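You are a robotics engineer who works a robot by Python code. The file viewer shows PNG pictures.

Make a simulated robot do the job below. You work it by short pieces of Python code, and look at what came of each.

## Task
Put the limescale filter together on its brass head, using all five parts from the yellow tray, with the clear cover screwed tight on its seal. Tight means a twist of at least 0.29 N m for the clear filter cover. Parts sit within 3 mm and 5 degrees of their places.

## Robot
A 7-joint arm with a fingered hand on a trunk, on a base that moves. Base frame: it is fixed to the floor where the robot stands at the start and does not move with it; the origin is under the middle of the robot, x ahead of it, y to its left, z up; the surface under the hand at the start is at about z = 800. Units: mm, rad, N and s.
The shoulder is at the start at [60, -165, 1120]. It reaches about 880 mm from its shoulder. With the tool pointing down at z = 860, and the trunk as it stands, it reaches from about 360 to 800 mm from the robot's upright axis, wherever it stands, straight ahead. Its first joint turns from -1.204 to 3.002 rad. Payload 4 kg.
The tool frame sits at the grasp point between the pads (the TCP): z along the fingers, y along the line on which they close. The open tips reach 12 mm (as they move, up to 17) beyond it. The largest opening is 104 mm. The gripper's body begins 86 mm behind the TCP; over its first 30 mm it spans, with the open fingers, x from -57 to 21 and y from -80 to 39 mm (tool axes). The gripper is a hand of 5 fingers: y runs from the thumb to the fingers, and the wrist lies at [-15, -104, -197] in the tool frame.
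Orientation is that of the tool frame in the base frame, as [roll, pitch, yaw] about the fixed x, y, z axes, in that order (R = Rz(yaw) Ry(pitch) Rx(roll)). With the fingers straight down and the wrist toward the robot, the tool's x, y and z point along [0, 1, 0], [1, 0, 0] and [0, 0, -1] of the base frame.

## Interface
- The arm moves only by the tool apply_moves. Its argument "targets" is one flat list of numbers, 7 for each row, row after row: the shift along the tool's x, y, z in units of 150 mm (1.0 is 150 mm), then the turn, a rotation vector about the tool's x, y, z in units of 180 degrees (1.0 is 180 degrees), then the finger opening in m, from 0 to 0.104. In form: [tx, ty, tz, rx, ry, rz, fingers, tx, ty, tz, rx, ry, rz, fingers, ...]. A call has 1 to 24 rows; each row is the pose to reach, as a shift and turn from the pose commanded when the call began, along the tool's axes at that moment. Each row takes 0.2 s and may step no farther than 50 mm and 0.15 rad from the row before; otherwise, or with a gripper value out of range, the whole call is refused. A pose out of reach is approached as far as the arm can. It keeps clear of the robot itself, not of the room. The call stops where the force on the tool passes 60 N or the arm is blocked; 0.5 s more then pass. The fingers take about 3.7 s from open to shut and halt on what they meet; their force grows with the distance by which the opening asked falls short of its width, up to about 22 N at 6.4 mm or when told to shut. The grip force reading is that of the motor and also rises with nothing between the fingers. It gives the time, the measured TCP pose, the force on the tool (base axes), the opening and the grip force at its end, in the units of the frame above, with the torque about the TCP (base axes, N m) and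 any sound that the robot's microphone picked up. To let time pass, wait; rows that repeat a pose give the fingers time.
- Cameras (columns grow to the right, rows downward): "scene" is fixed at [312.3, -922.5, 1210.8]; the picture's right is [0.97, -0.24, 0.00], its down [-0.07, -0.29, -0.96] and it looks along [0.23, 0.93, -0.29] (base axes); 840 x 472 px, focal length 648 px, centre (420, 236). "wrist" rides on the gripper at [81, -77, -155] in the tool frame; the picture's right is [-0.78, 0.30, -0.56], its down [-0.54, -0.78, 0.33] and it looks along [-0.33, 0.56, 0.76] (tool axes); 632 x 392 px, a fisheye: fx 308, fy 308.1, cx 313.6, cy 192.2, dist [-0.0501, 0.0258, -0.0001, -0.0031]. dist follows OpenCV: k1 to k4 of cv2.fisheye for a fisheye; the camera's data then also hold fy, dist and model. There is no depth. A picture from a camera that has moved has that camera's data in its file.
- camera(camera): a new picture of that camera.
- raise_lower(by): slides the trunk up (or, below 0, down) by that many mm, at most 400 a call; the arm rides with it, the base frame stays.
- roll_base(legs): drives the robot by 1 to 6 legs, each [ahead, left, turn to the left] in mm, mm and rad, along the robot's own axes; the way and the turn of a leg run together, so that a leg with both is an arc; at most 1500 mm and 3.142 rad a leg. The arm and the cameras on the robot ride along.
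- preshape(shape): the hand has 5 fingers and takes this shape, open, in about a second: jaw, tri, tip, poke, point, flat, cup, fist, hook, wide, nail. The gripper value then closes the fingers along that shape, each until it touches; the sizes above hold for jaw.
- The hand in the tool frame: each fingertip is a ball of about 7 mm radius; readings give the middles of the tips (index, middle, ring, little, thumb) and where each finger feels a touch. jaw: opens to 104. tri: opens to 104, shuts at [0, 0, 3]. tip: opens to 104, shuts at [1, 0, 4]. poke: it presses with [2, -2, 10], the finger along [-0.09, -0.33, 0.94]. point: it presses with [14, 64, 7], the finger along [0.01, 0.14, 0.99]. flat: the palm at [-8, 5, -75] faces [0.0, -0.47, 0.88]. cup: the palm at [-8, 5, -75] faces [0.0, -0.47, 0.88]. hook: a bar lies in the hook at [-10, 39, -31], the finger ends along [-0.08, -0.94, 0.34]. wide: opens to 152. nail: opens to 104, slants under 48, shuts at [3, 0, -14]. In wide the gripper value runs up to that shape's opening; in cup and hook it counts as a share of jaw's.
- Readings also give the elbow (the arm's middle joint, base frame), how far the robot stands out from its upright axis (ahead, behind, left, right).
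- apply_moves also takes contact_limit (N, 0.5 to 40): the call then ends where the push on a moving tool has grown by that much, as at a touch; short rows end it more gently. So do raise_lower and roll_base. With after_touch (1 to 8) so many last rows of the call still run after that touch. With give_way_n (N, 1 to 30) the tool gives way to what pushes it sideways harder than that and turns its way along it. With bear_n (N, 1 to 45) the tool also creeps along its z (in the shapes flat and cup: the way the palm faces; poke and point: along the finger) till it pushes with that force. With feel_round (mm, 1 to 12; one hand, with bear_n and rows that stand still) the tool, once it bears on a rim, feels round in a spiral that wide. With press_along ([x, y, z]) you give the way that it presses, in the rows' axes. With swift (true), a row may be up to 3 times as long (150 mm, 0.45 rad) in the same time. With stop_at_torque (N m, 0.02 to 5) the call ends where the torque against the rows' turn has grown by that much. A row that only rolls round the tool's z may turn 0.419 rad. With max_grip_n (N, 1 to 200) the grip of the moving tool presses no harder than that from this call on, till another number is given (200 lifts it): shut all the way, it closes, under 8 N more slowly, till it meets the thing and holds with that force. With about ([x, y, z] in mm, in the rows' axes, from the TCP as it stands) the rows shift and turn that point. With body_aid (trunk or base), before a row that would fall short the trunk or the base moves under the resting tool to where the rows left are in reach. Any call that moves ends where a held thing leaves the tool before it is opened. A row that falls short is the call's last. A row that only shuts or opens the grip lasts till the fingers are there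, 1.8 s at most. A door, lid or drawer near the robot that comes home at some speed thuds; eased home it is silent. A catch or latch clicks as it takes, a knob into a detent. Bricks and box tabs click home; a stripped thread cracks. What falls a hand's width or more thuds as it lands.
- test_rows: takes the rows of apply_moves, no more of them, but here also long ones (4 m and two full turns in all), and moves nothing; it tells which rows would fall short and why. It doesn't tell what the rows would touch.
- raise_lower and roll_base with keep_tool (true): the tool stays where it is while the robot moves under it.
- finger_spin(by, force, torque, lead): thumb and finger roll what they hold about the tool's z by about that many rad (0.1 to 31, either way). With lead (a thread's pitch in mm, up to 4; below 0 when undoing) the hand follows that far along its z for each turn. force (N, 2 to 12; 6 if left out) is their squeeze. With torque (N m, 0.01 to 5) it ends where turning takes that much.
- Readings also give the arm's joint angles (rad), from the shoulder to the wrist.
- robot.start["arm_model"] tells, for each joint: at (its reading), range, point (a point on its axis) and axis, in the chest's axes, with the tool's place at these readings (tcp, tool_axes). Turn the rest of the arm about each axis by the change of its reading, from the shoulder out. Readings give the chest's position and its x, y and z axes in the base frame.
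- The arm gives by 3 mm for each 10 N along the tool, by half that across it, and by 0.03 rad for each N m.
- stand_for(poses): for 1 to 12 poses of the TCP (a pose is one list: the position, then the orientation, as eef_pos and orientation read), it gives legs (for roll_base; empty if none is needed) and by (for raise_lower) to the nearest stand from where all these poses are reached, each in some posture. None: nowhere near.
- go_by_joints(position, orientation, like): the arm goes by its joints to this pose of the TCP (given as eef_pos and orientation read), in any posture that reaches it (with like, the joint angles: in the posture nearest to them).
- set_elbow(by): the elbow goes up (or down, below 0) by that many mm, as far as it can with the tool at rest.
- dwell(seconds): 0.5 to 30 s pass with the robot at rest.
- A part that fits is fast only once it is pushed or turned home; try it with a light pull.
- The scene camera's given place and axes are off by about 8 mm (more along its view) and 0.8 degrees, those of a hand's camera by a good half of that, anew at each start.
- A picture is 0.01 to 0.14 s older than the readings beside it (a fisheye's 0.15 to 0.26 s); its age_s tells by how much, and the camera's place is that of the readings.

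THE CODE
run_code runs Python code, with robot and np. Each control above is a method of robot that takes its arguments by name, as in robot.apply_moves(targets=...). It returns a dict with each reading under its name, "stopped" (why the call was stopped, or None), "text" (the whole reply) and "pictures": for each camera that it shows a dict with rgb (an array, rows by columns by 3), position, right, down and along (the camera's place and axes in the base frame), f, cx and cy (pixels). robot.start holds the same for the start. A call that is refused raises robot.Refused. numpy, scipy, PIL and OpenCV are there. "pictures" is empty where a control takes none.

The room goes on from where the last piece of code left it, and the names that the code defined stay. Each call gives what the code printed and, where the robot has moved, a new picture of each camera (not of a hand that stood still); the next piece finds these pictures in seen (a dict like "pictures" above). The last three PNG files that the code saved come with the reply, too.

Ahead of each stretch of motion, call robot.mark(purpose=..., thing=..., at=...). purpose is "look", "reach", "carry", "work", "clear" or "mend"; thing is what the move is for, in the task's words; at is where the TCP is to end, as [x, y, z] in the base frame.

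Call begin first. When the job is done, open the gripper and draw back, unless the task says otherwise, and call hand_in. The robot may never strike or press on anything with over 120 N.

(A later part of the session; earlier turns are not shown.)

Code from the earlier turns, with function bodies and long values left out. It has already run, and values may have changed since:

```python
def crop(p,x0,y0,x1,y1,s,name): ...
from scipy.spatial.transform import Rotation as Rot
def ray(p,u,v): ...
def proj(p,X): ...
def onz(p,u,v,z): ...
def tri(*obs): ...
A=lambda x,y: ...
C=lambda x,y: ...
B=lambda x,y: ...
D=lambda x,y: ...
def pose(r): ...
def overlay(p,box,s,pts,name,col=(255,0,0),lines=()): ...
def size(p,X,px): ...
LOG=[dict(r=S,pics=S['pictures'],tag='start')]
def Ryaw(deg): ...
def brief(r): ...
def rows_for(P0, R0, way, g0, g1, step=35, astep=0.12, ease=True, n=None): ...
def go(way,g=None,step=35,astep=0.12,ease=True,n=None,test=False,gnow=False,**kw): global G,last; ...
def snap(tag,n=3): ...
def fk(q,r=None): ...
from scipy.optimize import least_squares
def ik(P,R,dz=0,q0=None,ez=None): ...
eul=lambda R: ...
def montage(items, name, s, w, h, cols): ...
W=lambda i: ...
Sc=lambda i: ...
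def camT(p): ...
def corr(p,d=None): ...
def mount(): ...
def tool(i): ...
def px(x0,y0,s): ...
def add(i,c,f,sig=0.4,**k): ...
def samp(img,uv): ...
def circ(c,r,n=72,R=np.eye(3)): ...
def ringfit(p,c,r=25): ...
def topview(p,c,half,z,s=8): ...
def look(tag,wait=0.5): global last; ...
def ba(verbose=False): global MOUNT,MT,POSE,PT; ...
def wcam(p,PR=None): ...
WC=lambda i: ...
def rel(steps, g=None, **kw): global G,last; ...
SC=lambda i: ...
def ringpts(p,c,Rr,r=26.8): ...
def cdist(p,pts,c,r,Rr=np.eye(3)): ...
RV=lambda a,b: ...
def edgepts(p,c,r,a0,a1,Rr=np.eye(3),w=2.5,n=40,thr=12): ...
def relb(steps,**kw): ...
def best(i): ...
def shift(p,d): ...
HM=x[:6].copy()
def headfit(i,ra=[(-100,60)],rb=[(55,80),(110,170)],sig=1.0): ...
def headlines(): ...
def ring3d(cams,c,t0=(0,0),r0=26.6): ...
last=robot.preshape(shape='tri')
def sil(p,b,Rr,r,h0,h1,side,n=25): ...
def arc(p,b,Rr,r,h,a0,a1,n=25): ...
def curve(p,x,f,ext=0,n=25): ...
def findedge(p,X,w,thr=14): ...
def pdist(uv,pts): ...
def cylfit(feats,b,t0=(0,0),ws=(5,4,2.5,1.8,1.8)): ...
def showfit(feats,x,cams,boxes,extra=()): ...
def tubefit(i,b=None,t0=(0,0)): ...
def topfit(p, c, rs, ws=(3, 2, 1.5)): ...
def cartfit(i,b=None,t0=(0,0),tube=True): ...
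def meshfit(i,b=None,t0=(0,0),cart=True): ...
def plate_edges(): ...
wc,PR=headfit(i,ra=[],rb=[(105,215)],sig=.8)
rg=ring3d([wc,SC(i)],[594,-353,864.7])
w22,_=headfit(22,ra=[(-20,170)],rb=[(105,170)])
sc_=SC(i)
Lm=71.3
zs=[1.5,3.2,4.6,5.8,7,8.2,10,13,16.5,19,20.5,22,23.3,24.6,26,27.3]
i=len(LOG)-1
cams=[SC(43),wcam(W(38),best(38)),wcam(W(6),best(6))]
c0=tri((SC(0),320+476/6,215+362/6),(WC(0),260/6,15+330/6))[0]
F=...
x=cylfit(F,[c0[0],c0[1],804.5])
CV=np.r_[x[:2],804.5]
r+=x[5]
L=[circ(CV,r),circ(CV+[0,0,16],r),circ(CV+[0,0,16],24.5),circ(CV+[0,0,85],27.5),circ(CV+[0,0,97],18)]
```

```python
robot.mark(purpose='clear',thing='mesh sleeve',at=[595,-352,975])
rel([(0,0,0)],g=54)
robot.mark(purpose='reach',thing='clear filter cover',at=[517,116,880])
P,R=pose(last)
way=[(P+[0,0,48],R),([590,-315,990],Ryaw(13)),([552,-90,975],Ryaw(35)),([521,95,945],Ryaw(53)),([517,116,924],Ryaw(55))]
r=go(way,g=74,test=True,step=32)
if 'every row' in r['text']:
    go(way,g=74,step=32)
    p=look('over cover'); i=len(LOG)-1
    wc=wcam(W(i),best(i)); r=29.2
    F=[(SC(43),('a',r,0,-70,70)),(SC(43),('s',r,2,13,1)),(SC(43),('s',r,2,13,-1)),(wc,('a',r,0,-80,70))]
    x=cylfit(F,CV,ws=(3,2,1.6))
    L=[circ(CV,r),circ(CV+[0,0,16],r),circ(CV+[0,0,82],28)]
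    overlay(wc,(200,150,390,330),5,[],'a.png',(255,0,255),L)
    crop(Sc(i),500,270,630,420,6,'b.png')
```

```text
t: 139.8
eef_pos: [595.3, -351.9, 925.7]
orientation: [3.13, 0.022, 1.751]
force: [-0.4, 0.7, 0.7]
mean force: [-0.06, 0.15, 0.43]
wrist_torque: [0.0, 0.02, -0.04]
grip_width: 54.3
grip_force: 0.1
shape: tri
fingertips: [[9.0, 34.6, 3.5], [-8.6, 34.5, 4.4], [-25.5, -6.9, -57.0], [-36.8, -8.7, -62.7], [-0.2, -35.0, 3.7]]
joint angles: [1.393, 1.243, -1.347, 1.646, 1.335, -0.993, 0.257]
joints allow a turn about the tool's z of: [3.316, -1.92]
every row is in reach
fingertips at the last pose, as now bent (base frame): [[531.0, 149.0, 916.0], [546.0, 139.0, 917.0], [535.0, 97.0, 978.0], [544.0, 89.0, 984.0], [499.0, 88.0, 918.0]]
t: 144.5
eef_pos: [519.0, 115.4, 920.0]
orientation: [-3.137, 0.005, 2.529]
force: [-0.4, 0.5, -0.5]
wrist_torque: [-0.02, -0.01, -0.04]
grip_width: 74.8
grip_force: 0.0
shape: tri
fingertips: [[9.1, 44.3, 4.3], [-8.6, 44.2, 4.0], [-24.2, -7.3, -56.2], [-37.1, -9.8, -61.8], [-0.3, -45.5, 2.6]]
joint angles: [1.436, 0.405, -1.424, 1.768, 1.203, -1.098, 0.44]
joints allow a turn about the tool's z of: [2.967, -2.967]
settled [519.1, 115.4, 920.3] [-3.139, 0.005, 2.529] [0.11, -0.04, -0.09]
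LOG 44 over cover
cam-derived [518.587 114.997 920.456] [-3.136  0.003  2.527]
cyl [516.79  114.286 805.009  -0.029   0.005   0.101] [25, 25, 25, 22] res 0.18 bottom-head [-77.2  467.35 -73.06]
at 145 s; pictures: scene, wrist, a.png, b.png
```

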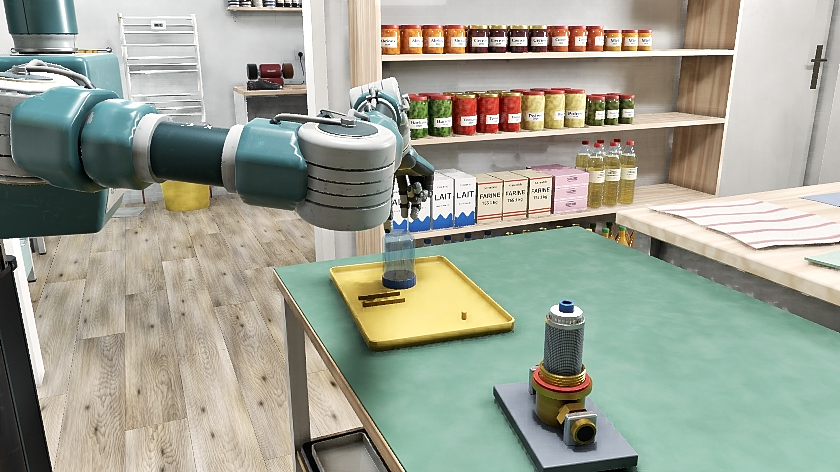

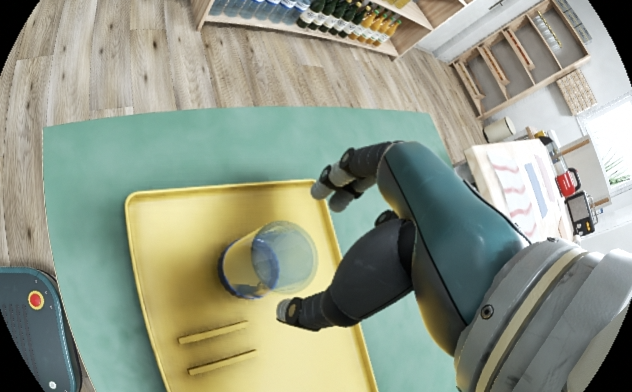

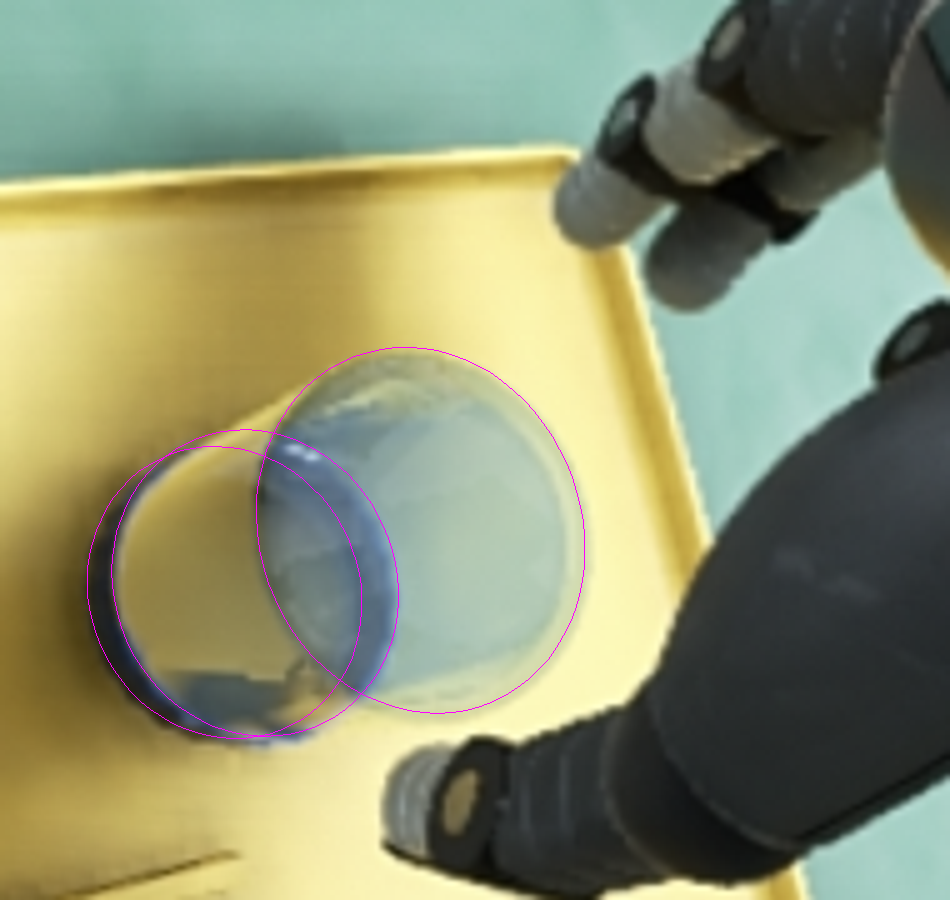

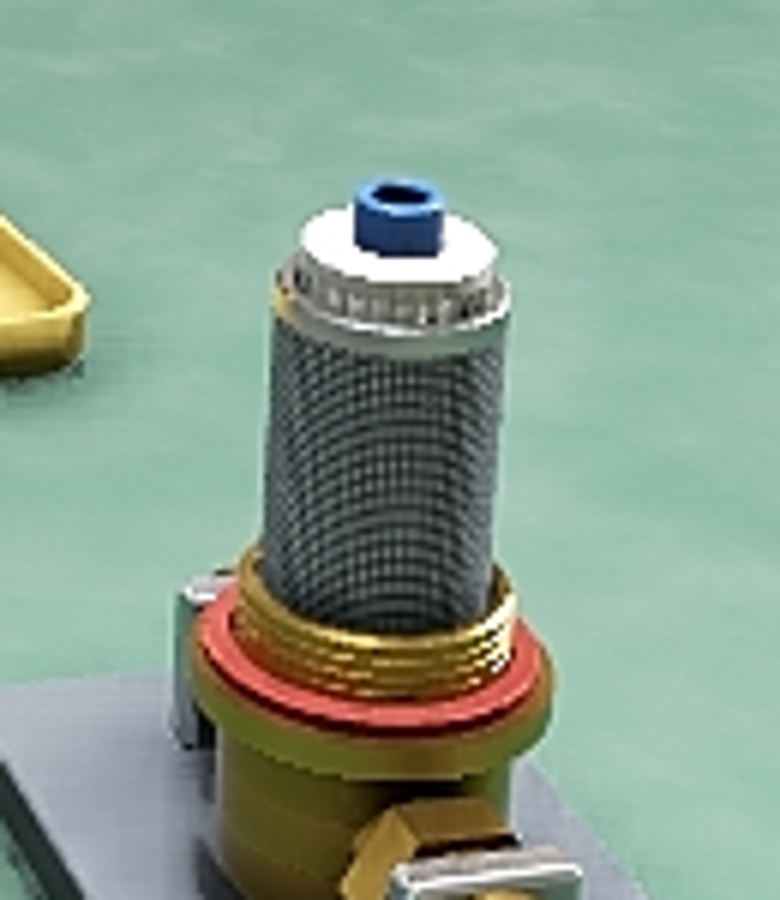

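```python
P,R=best(i)
rv=Rot.from_matrix(Ryaw(55)@R.T).as_rotvec(); rv[2]=0
d=np.r_[np.r_[517.6,115.3,880]-R@[0,-.3,0]-P,rv]; print(d)
relb([d*[.5,.5,.12,.5,.5,0],d*[.9,.9,.38,1,1,0],d*[1,1,.68,1,1,0],d*[1,1,.91,1,1,0],d],g=66)
rel([(0,0,0)]*3,g=0,max_grip_n=16)
p=look('cover gripped'); i=len(LOG)-1
wc=wcam(W(i),best(i))
overlay(wc,(200,150,390,330),5,[],'a.png',(255,0,255),L)
overlay(SC(i),(340,180,460,305),8,[],'b.png',(255,0,255),L)
for y in (70,55,30,0,-40,-80,-110,-130,-150):
    q,e,m,el=ik(np.array([594,-353,950.]),Ryaw(y),0,q0=[1.4,1.2,-1.3,1.6,1.3,-1,.2+np.radians(10-y)]); print(y,q.round(2),round(e,1),round(m,2),el.round())
```

```text
[ -1.071   0.347 -40.379   0.006   0.001   0.   ]
t: 146.3
eef_pos: [516.9, 116.8, 879.7]
orientation: [-3.139, 0.005, 2.529]
force: [-0.4, -1.2, 0.7]
wrist_torque: [-0.01, 0.0, -0.02]
grip_width: 66.8
grip_force: 0.1
shape: tri
fingertips: [[9.4, 40.4, 3.4], [-8.5, 39.9, 3.8], [-24.8, -6.9, -54.8], [-35.8, -9.3, -62.3], [-0.3, -41.1, 3.3]]
joint angles: [1.382, 0.408, -1.478, 1.765, 1.133, -1.033, 0.454]
joints allow a turn about the tool's z of: [2.793, -2.967]
t: 148.2
eef_pos: [516.8, 116.6, 879.8]
orientation: [-3.139, 0.005, 2.529]
force: [0.4, 0.0, 0.1]
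mean force: [0.11, 0.09, 0.05]
wrist_torque: [0.0, -0.05, 0.0]
grip_width: 47.5
grip_force: 16.1
shape: tri
fingertips: [[9.8, 29.6, 3.1], [-8.6, 30.1, 5.0], [-24.0, -7.1, -63.0], [-36.1, -7.0, -69.2], [-0.3, -34.4, 3.1]]
touch: [[7.6, 25.5, 4.1], [-7.2, 25.5, 4.0], -, -, [0.1, -29.3, 3.6]]
joint angles: [1.382, 0.408, -1.478, 1.765, 1.131, -1.033, 0.456]
joints allow a turn about the tool's z of: [2.793, -2.967]
settled [516.8, 116.7, 879.8] [-3.139, 0.005, 2.529] [-0.04, 0.02, -0.22]
LOG 45 cover gripped
cam-derived [515.793 118.733 879.997] [-3.139  0.002  2.528]
70 [ 1.42  1.02 -1.22  1.07  2.   -1.48 -1.18] 0.0 0.53 [ 255. -443. 1102.]
55 [ 1.31  1.1  -1.09  1.24  1.87 -1.34 -0.88] 0.0 0.67 [ 231. -457. 1090.]
30 [ 1.25  1.2  -1.06  1.47  1.62 -1.14 -0.31] 0.0 0.86 [ 200. -472. 1089.]
0 [ 1.35  1.24 -1.22  1.67  1.24 -1.12  0.46] 0.0 0.85 [ 191. -477. 1103.]
-40 [ 1.64  1.12 -1.58  1.72  0.98 -1.44  1.33] 0.0 0.57 [ 228. -460. 1135.]
-80 [ 1.89  0.88 -1.97  1.52  1.19 -1.69  1.99] 0.0 0.31 [ 286. -412. 1189.]
-110 [ 1.93  0.69 -2.15  1.25  1.5  -1.81  2.35] 0.0 0.2 [ 323. -365. 1211.]
-130 [ 1.91  0.59 -2.22  1.03  1.7  -1.89  2.54] 0.0 0.12 [ 344. -336. 1209.]
-150 [ 1.85  0.5  -2.26  0.77  1.89 -1.98  2.72] 0.0 0.03 [ 361. -312. 1196.]
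at 149 s; pictures: scene, wrist, a.png, b.png
```

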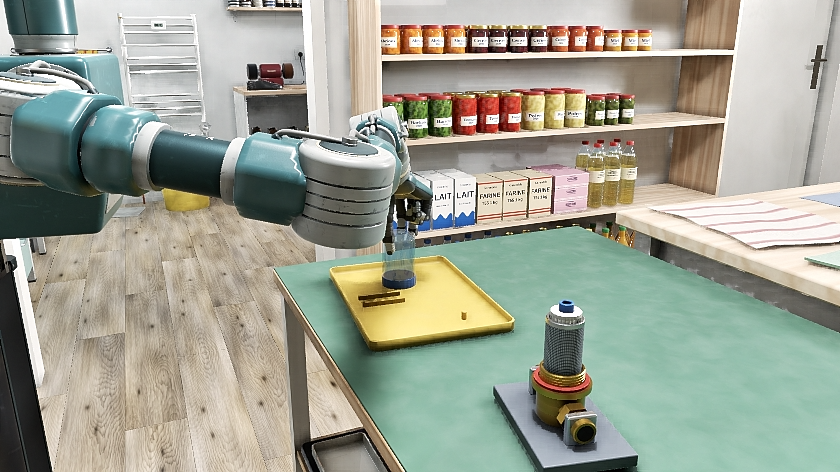

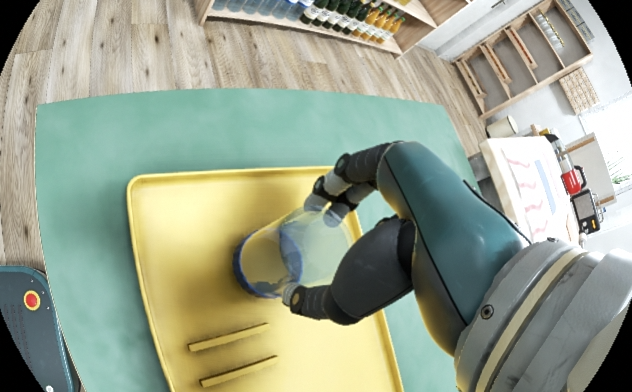

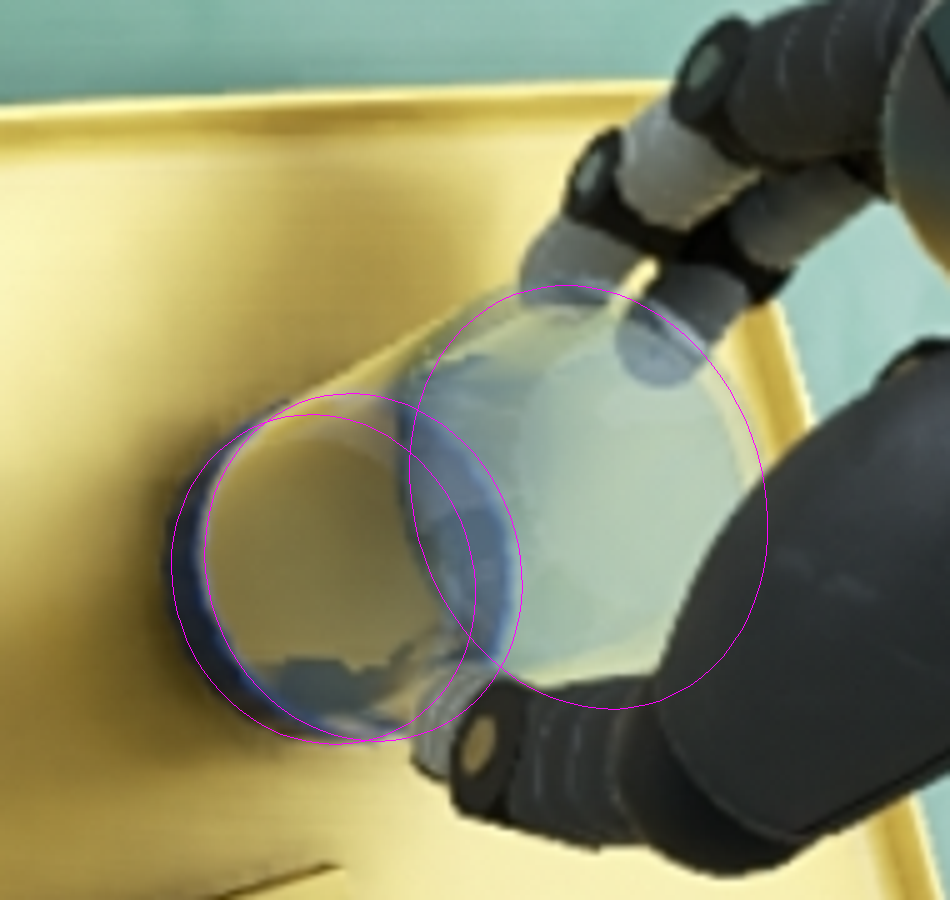

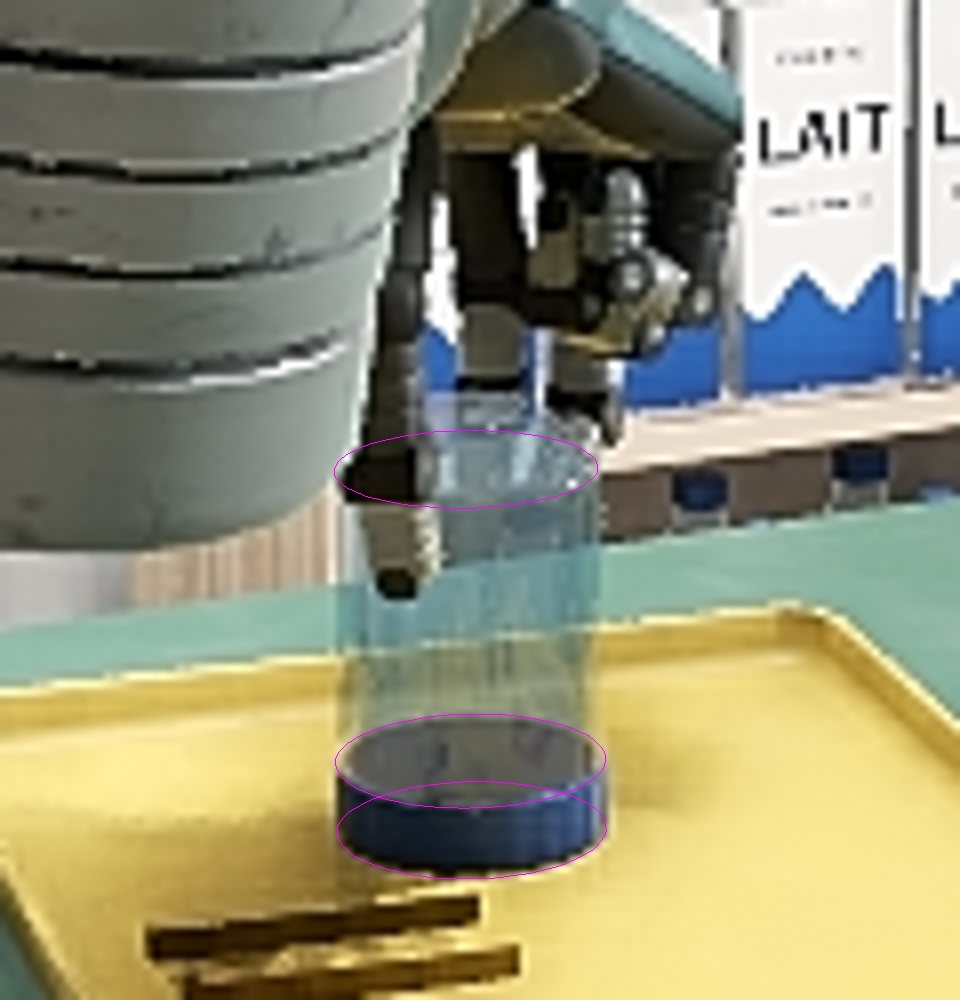

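```python
def coverfit(i,b=None,t0=(0,0),ws=(3.5,2.5,1.6,1.6)):
    wc,PR=headfit(i,ra=[],rb=[(135,255)],sig=.6); sc_=SC(i); r=29.2
    F=[(sc_,('s',r,2,14,1)),(sc_,('s',r,2,14,-1)),(sc_,('a',r,0,-75,75)),(sc_,('s',27.8,22,58,1)),(sc_,('s',27.8,22,58,-1)),
       (wc,('a',r,0,-80,75)),(wc,('s',27.8,22,65,-1)),(wc,('a',27.8,82,-170,-110))]
    x=cylfit(F,PR[0]+PR[1]@[0,-1.5,75] if b is None else b,t0,ws=ws)
    v=int(proj(sc_,x[:3])[0][1])
    showfit(F,x,[wc,sc_],[((195,195,365,320),7,'a.png'),((515,v-105,625,v+45),7,'b.png')],headlines())
    print('bottom in tool',PR[1].T@(x[:3]-PR[0]),'axis in tool',PR[1].T@RV(*x[3:5])[:,2])
    return x,PR
robot.mark(purpose='carry',thing='clear filter cover',at=[595,-352,948])
P,R=pose(last)
way=[(P+[0,0,35],R),([526,60,975],Ryaw(55)),([563,-170,1040],Ryaw(55)),([591,-335,1050],Ryaw(55)),([594,-353,1042],Ryaw(55))]
r=go(way,test=True,step=32)
if 'every row' in r['text']:
    go(way,step=32)
    p=look('cover over stack'); i=len(LOG)-1
    x,PR=coverfit(i)
```

```text
every row is in reach
fingertips at the last pose, as now bent (base frame): [[604.0, -324.0, 1037.0], [618.0, -335.0, 1037.0], [611.0, -373.0, 1105.0], [620.0, -380.0, 1111.0], [574.0, -382.0, 1038.0]]
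t: 153.7
eef_pos: [593.1, -353.0, 1040.9]
orientation: [3.135, -0.002, 2.526]
force: [0.1, 0.2, 1.0]
wrist_torque: [0.01, 0.0, 0.02]
grip_width: 46.8
grip_force: 16.2
shape: tri
fingertips: [[9.8, 29.6, 3.1], [-8.6, 30.1, 5.0], [-25.0, -3.5, -65.8], [-36.8, -5.4, -71.0], [1.0, -34.2, 3.3]]
touch: [[7.6, 25.8, 4.1], [-7.2, 25.9, 3.6], -, -, [0.1, -29.1, 2.6]]
joint angles: [1.531, 1.061, -1.124, 1.196, 1.869, -1.492, -0.787]
joints allow a turn about the tool's z of: [3.491, -0.873]
settled [593.1, -352.9, 1041.0] [3.135, -0.002, 2.526] [0.01, 0.09, -0.57]
LOG 46 cover over stack
cam-derived [ 593.242 -353.438 1040.059] [ 3.137 -0.001  2.528]
tool shift [-0.039  0.222 -0.006] res 0.29905189137228877 TCP [ 593.132 -352.947 1040.523]
cyl [ 591.266 -352.825  964.554   -0.001    0.016   -0.06 ] [23, 23, 24, 21, 25, 24, 19, 9] res 0.51 bottom-head [-2.72  0.24 86.48]
bottom in tool [ 1.494 -1.382 75.965] axis in tool [-0.011  0.015 -1.   ]
at 154 s; pictures: scene, wrist, a.png, b.png
```

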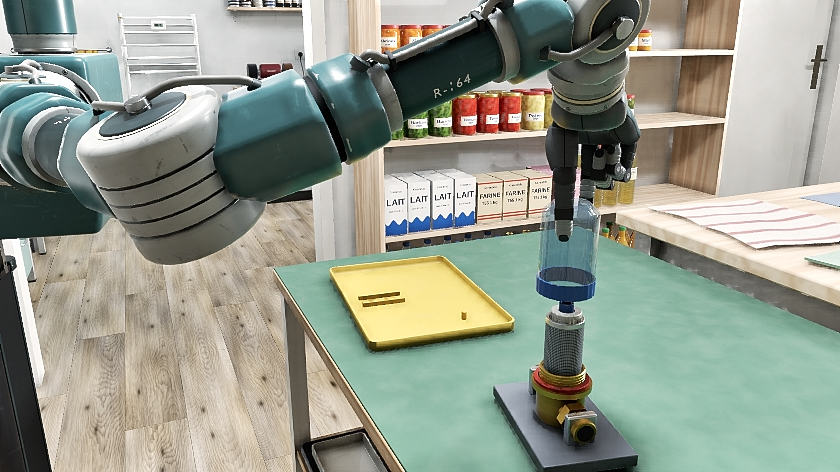

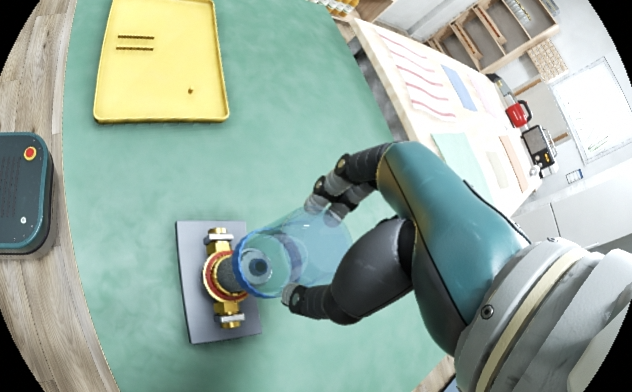

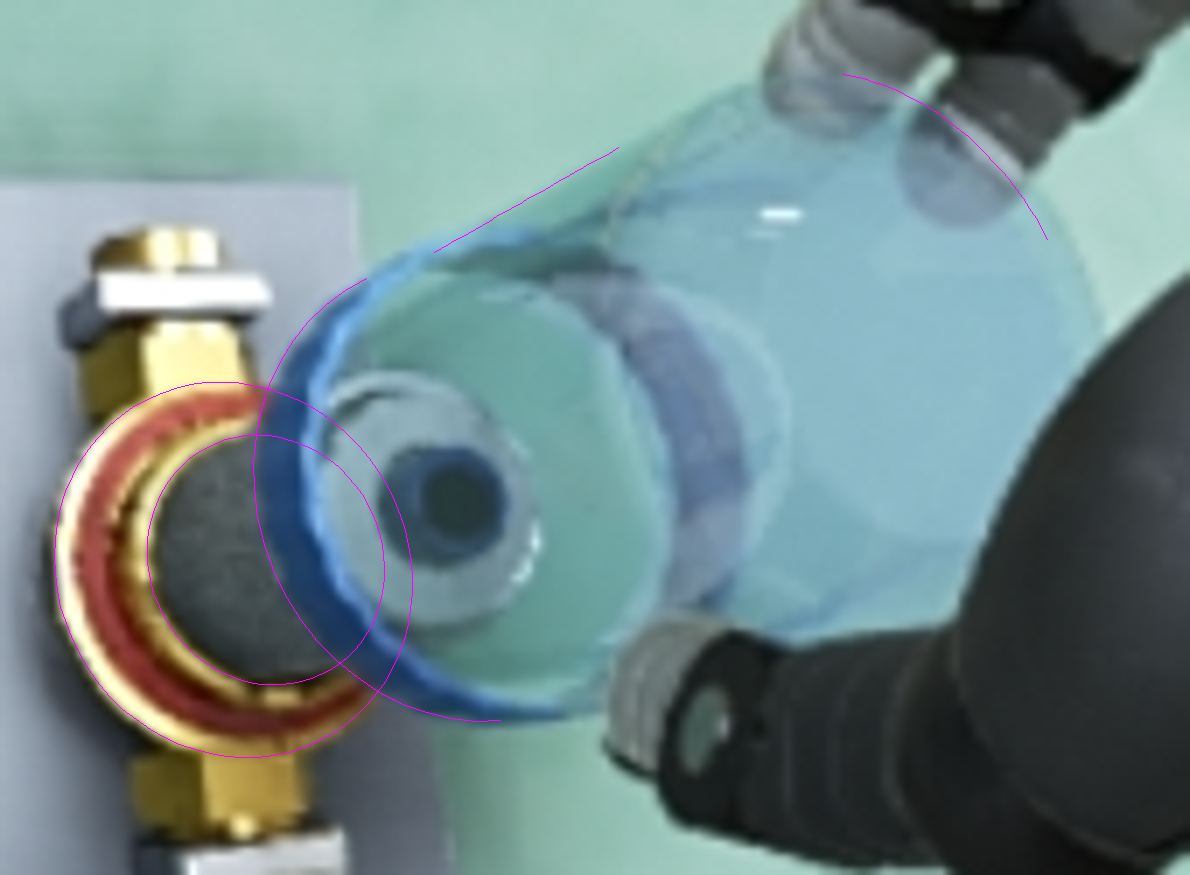

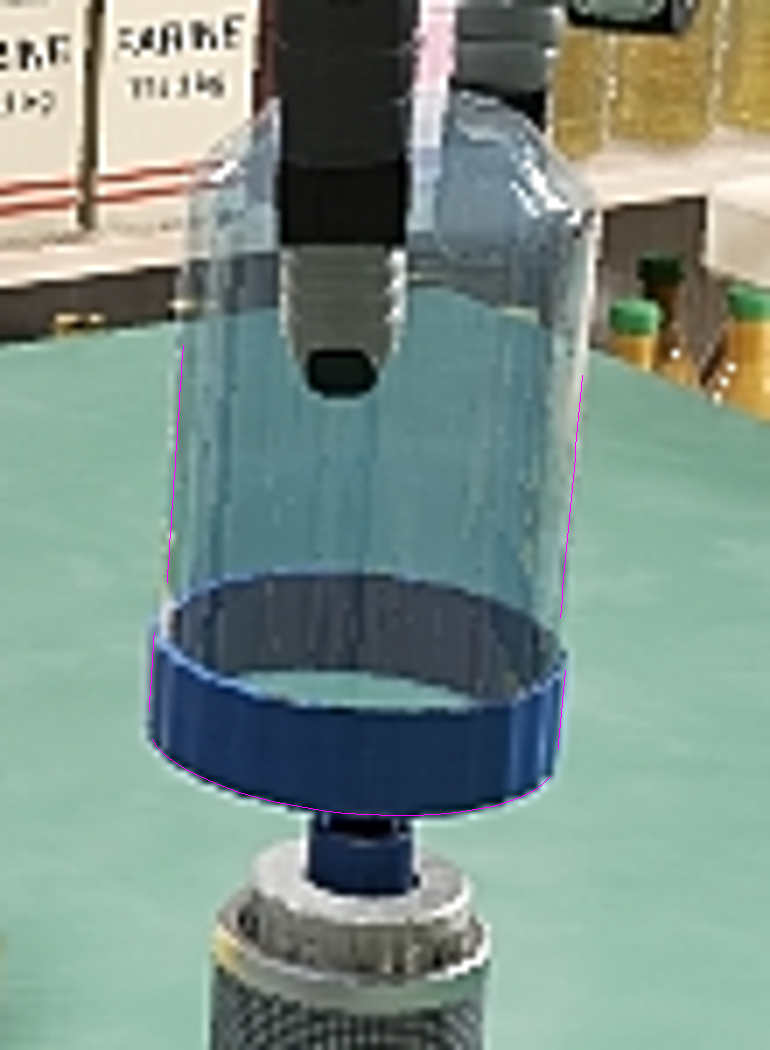

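```python
zs=[3,8,13,18,23,28,33,38,43,48,53,58,63,68,73,77.5,80.5,82]
relb([(2.9*min(1,z/15),-.2*min(1,z/15),-z,0,-.015*min(1,z/15),0) for z in zs],about=[1.5,-1.4,76],contact_limit=3)
p=look('cover at neck'); i=len(LOG)-1
x,PR=coverfit(i,b=[594,-353,882.5],ws=(2.5,1.8,1.5,1.5))
```

```text
t: 158.1
eef_pos: [594.7, -352.8, 959.0]
orientation: [3.132, 0.006, 2.526]
force: [-0.6, 0.0, -1.2]
wrist_torque: [-0.02, 0.02, -0.01]
grip_width: 46.8
grip_force: 16.1
shape: tri
fingertips: [[9.8, 29.6, 3.1], [-8.6, 30.1, 5.0], [-25.0, -3.5, -65.8], [-36.8, -5.4, -71.0], [1.0, -34.2, 3.3]]
touch: [[6.7, 25.6, 4.3], [-7.2, 25.9, 4.0], -, -, [0.6, -28.7, 3.2]]
joint angles: [1.372, 1.103, -1.154, 1.253, 1.888, -1.321, -0.859]
joints allow a turn about the tool's z of: [3.84, -1.047]
settled [594.7, -352.8, 959.2] [3.132, 0.006, 2.526] [0.1, -0.26, -0.98]
LOG 47 cover at neck
cam-derived [ 595.024 -352.958  959.455] [3.134 0.005 2.529]
tool shift [-0.064 -0.084 -0.038] res 0.45968399011823774 TCP [ 594.797 -352.963  959.289]
cyl [ 593.462 -352.862  883.28    -0.006    0.027   -0.023] [25, 25, 24, 24, 24, 22, 21, 13] res 0.43 bottom-head [-0.53  0.2   5.21]
bottom in tool [ 1.582 -1.354 75.993] axis in tool [-0.024  0.03  -0.999]
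at 159 s; pictures: scene, wrist, a.png, b.png
```

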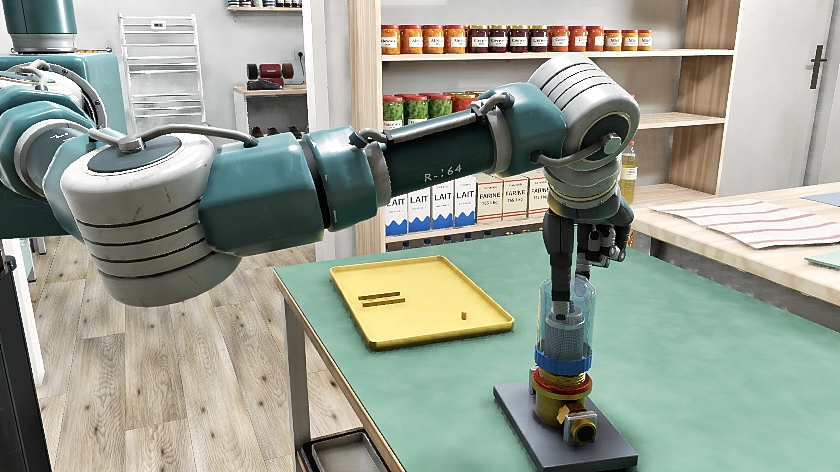

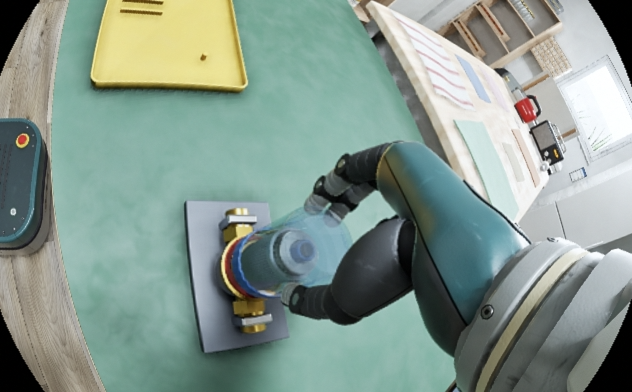

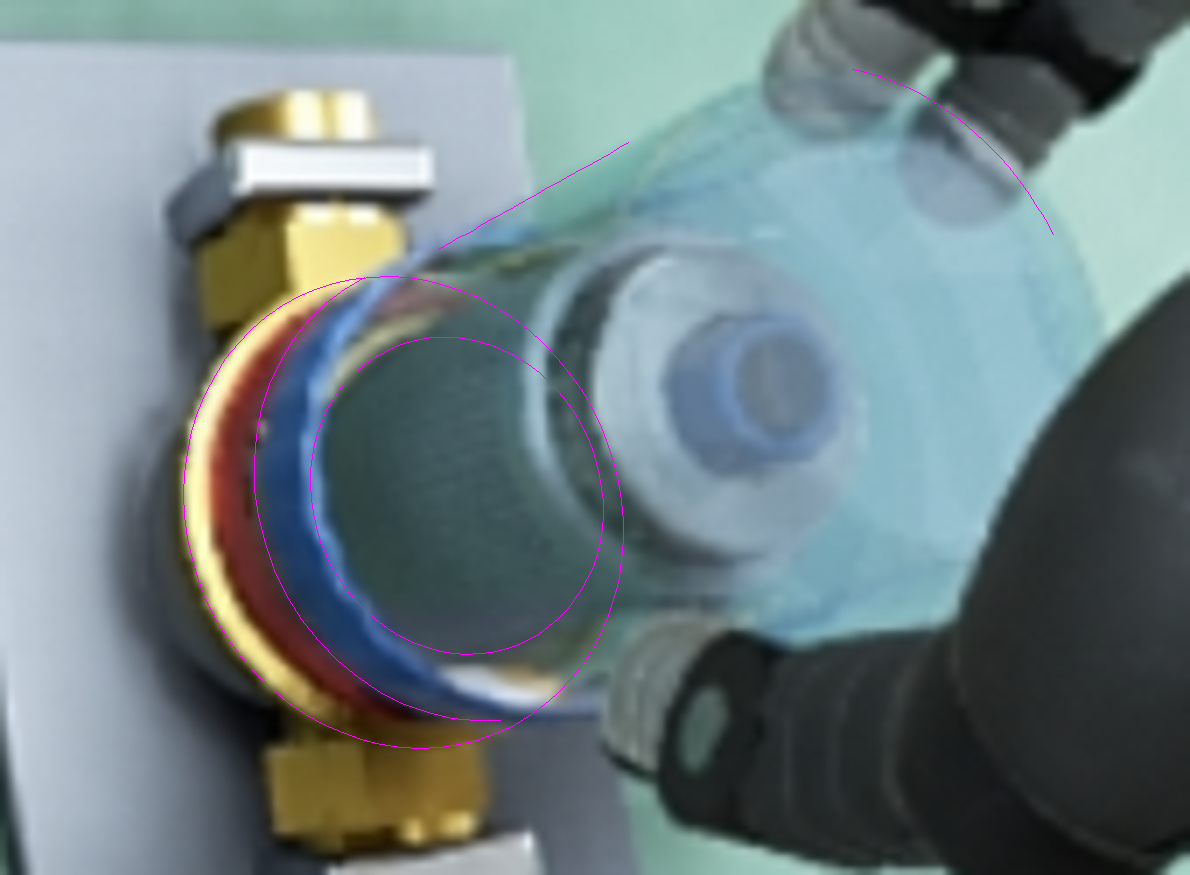

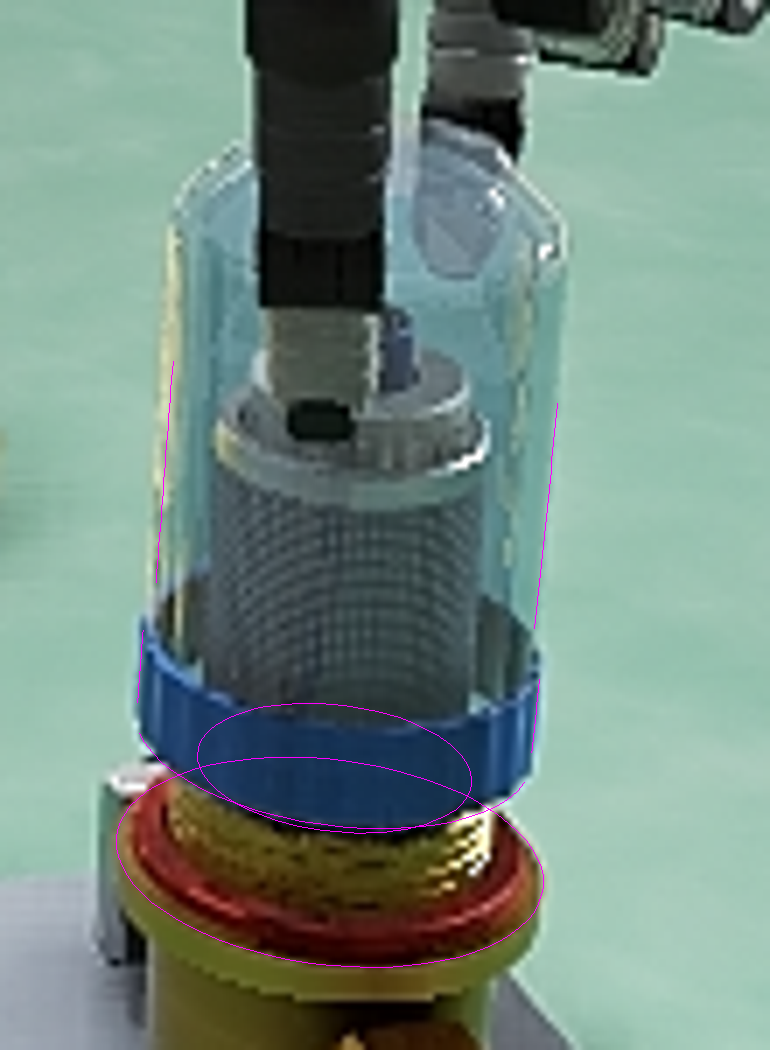

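```python
zs=[1.5,3,4.2,5.4,6.6,7.8,9,10.2,11.4,12.6,13.8,15,16.2,17.4,18.6,20]
relb([(.45,-.3,-z,-.005*min(1,z/4),-.005*min(1,z/4),0) for z in zs],about=[1.5,-1.4,76],contact_limit=4)
p=look('cover set'); i=len(LOG)-1
x,PR=coverfit(i,b=[594,-353,last['eef_pos'][2]-76],ws=(2.,1.5,1.2))
```

```text
t: 160.6
eef_pos: [595.0, -353.9, 951.1]
orientation: [3.131, 0.012, 2.529]
force: [-0.1, 3.7, -2.6]
wrist_torque: [-0.01, 0.01, 0.0]
grip_width: 46.6
grip_force: 16.6
shape: tri
fingertips: [[8.6, 31.3, 4.3], [-8.9, 31.0, 4.3], [-25.0, -3.5, -65.8], [-36.8, -5.4, -71.0], [1.0, -34.2, 3.3]]
touch: [[7.9, 26.4, 4.0], [-6.9, 26.7, 3.9], -, -, [-0.3, -28.7, 2.9]]
joint angles: [1.351, 1.108, -1.152, 1.26, 1.888, -1.3, -0.867]
joints allow a turn about the tool's z of: [3.84, -1.047]
stopped in row 7: the force on the tool changed by as much as was asked; the commanded pose now lies on the row's line, as far along as the tool got
settled [595.0, -353.9, 951.2] [3.131, 0.012, 2.529] [-0.46, 2.63, -3.04]
LOG 48 cover set
cam-derived [ 595.065 -352.413  951.172] [3.132 0.012 2.528]
tool shift [-0.014  0.407 -0.012] res 0.6385964396335639 TCP [ 595.018 -352.749  951.174]
cyl [ 593.965 -352.702  874.907   -0.012    0.018    0.014] [23, 25, 23, 24, 15, 19, 21, 7] res 0.3 bottom-head [-0.02  0.36 -3.16]
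bottom in tool [ 1.814 -1.347 76.24 ] axis in tool [-0.019  0.03  -0.999]
at 161 s; pictures: scene, wrist, a.png, b.png
```

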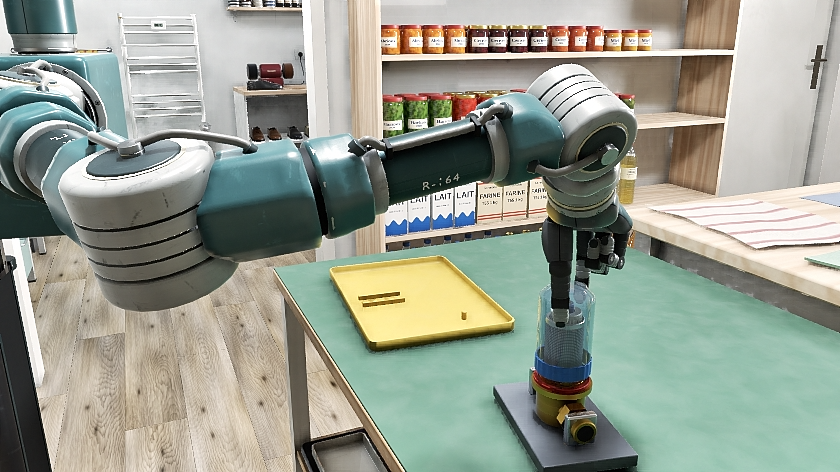

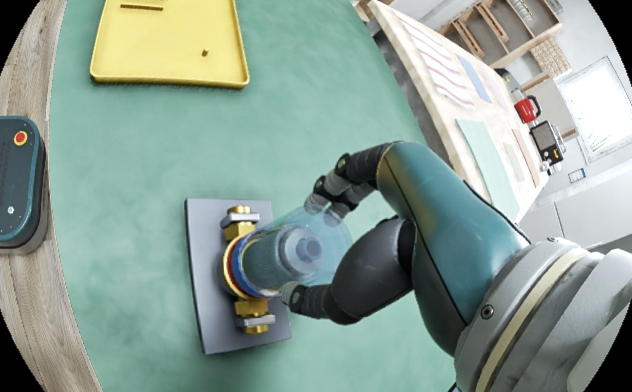

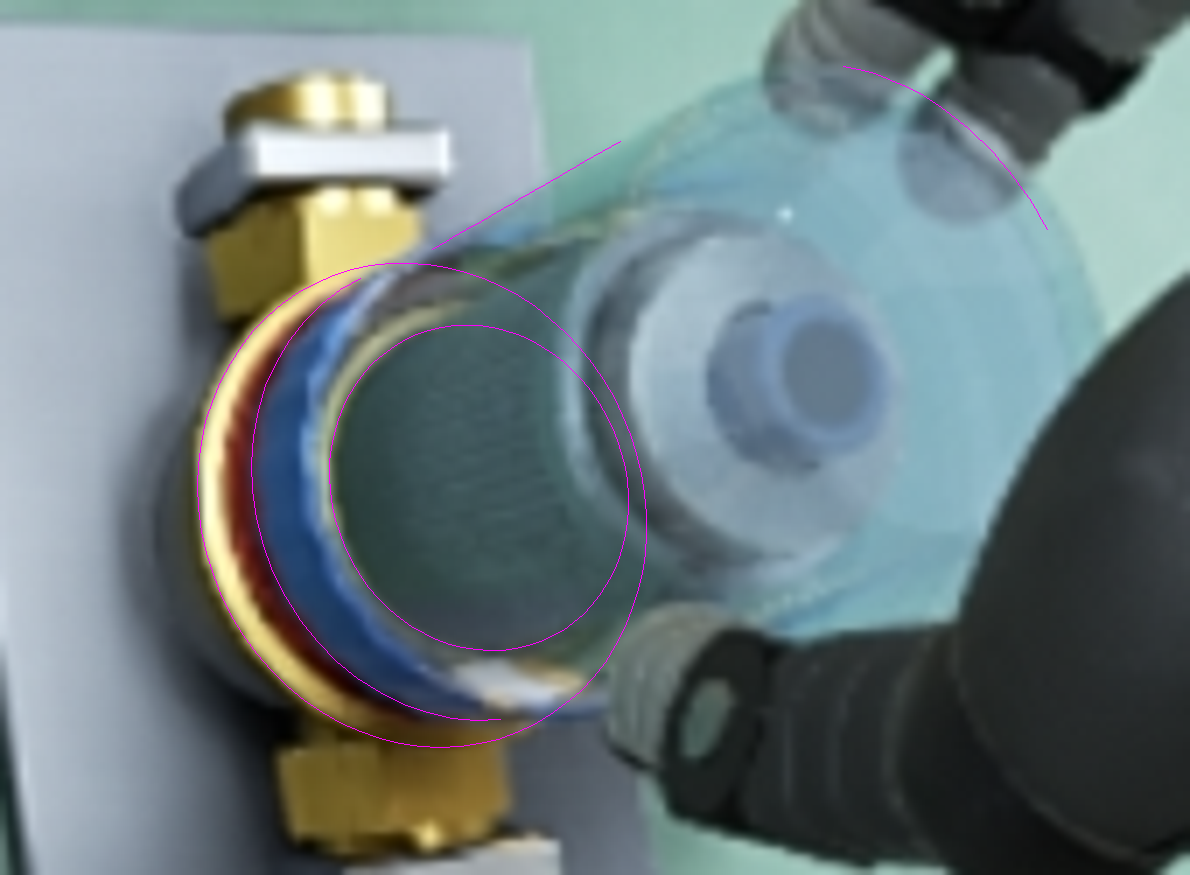

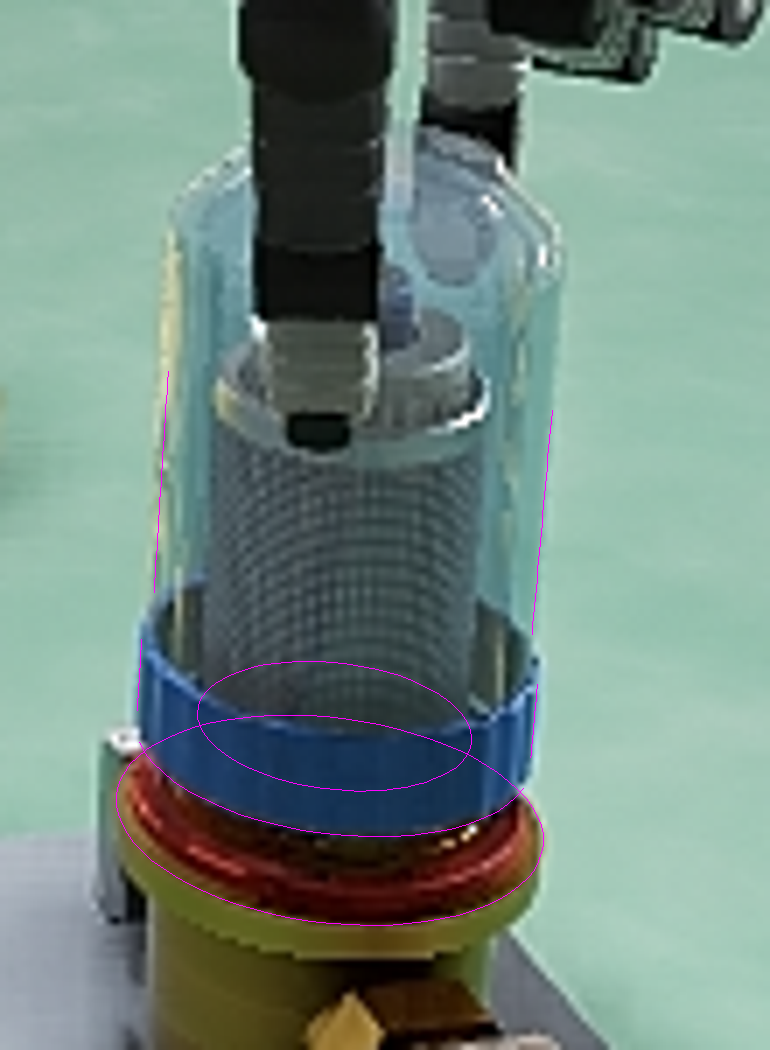

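```python
robot.mark(purpose='work',thing='clear filter cover',at=[594.5,-352.7,943])
def turn(ang,n,level=True,dxy=(0,0),about=(0.2,-0.7,0),dz=0,g=None,**kw):
    P,R=pose(last)
    lv=np.cross(R[:,2],[0,0,-1.]) if level else np.zeros(3)
    st=[]
    for k in range(1,n+1):
        a=min(1,k/4)
        Rk=Rot.from_rotvec([0,0,-ang*k/n]).as_matrix()@Rot.from_rotvec(lv*a).as_matrix()@R
        st.append(list(R.T@np.array([dxy[0]*a,dxy[1]*a,dz*k/n]))+list(Rot.from_matrix(R.T@Rk).as_rotvec()))
    return rel(st,g=g,about=list(about),**kw)
turn(2.5,18,dxy=(0,.4),bear_n=2,stop_at_torque=0.25)
p=look('turn 1'); i=len(LOG)-1; print(last['wrist_torque'])
def coverz(i,z0):
    sc_=SC(i); r=29.2; z=z0
    for w in (3,2,1.5):
        e=findedge(sc_,arc(sc_,np.r_[HM[:2],z],np.eye(3),r,0,-65,65),w)
        z=least_squares(lambda x:pdist(proj(sc_,arc(sc_,np.r_[HM[:2],x[0]],np.eye(3),r,0,-80,80,60)),e),[z],loss='soft_l1',f_scale=.3).x[0]
    z2=z+16
    for w in (2,1.5):
        e=findedge(sc_,arc(sc_,np.r_[HM[:2],z2],np.eye(3),r,0,-45,45),w)
        z2=least_squares(lambda x:pdist(proj(sc_,arc(sc_,np.r_[HM[:2],x[0]],np.eye(3),r,0,-80,80,60)),e),[z2],loss='soft_l1',f_scale=.3).x[0]
    print('collar bottom',round(z,2),'top',round(z2,2)); return z
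coverz(48,875); coverz(i,last['eef_pos'][2]-76.2)
crop(Sc(i),490,230,650,430,5,'a.png')
```

```text
t: 165.2
eef_pos: [594.1, -353.3, 949.4]
orientation: [3.139, -0.008, 0.026]
force: [3.4, -0.8, 0.2]
wrist_torque: [-0.04, -0.02, 0.04]
grip_width: 46.9
grip_force: 16.0
shape: tri
fingertips: [[8.9, 30.1, 4.3], [-8.9, 31.0, 4.3], [-25.0, -3.5, -65.8], [-36.8, -5.4, -71.0], [0.8, -34.3, 3.4]]
touch: [[8.6, 26.1, 3.1], [-7.3, 25.9, 3.6], -, -, [0.4, -28.6, 2.6]]
joint angles: [1.424, 0.843, -1.271, 1.461, 0.834, -2.04, 1.937]
joints allow a turn about the tool's z of: [1.396, -3.491]
settled [594.1, -353.2, 949.4] [3.139, -0.006, 0.025] [2.91, -0.66, 0.13]
LOG 49 turn 1
cam-derived [ 592.546 -354.58   949.522] [ 3.14  -0.006  0.024]
[-0.02, -0.01, 0.03]
collar bottom 875.49 top 891.86
collar bottom 874.38 top 891.23
at 166 s; pictures: scene, wrist, a.png
```

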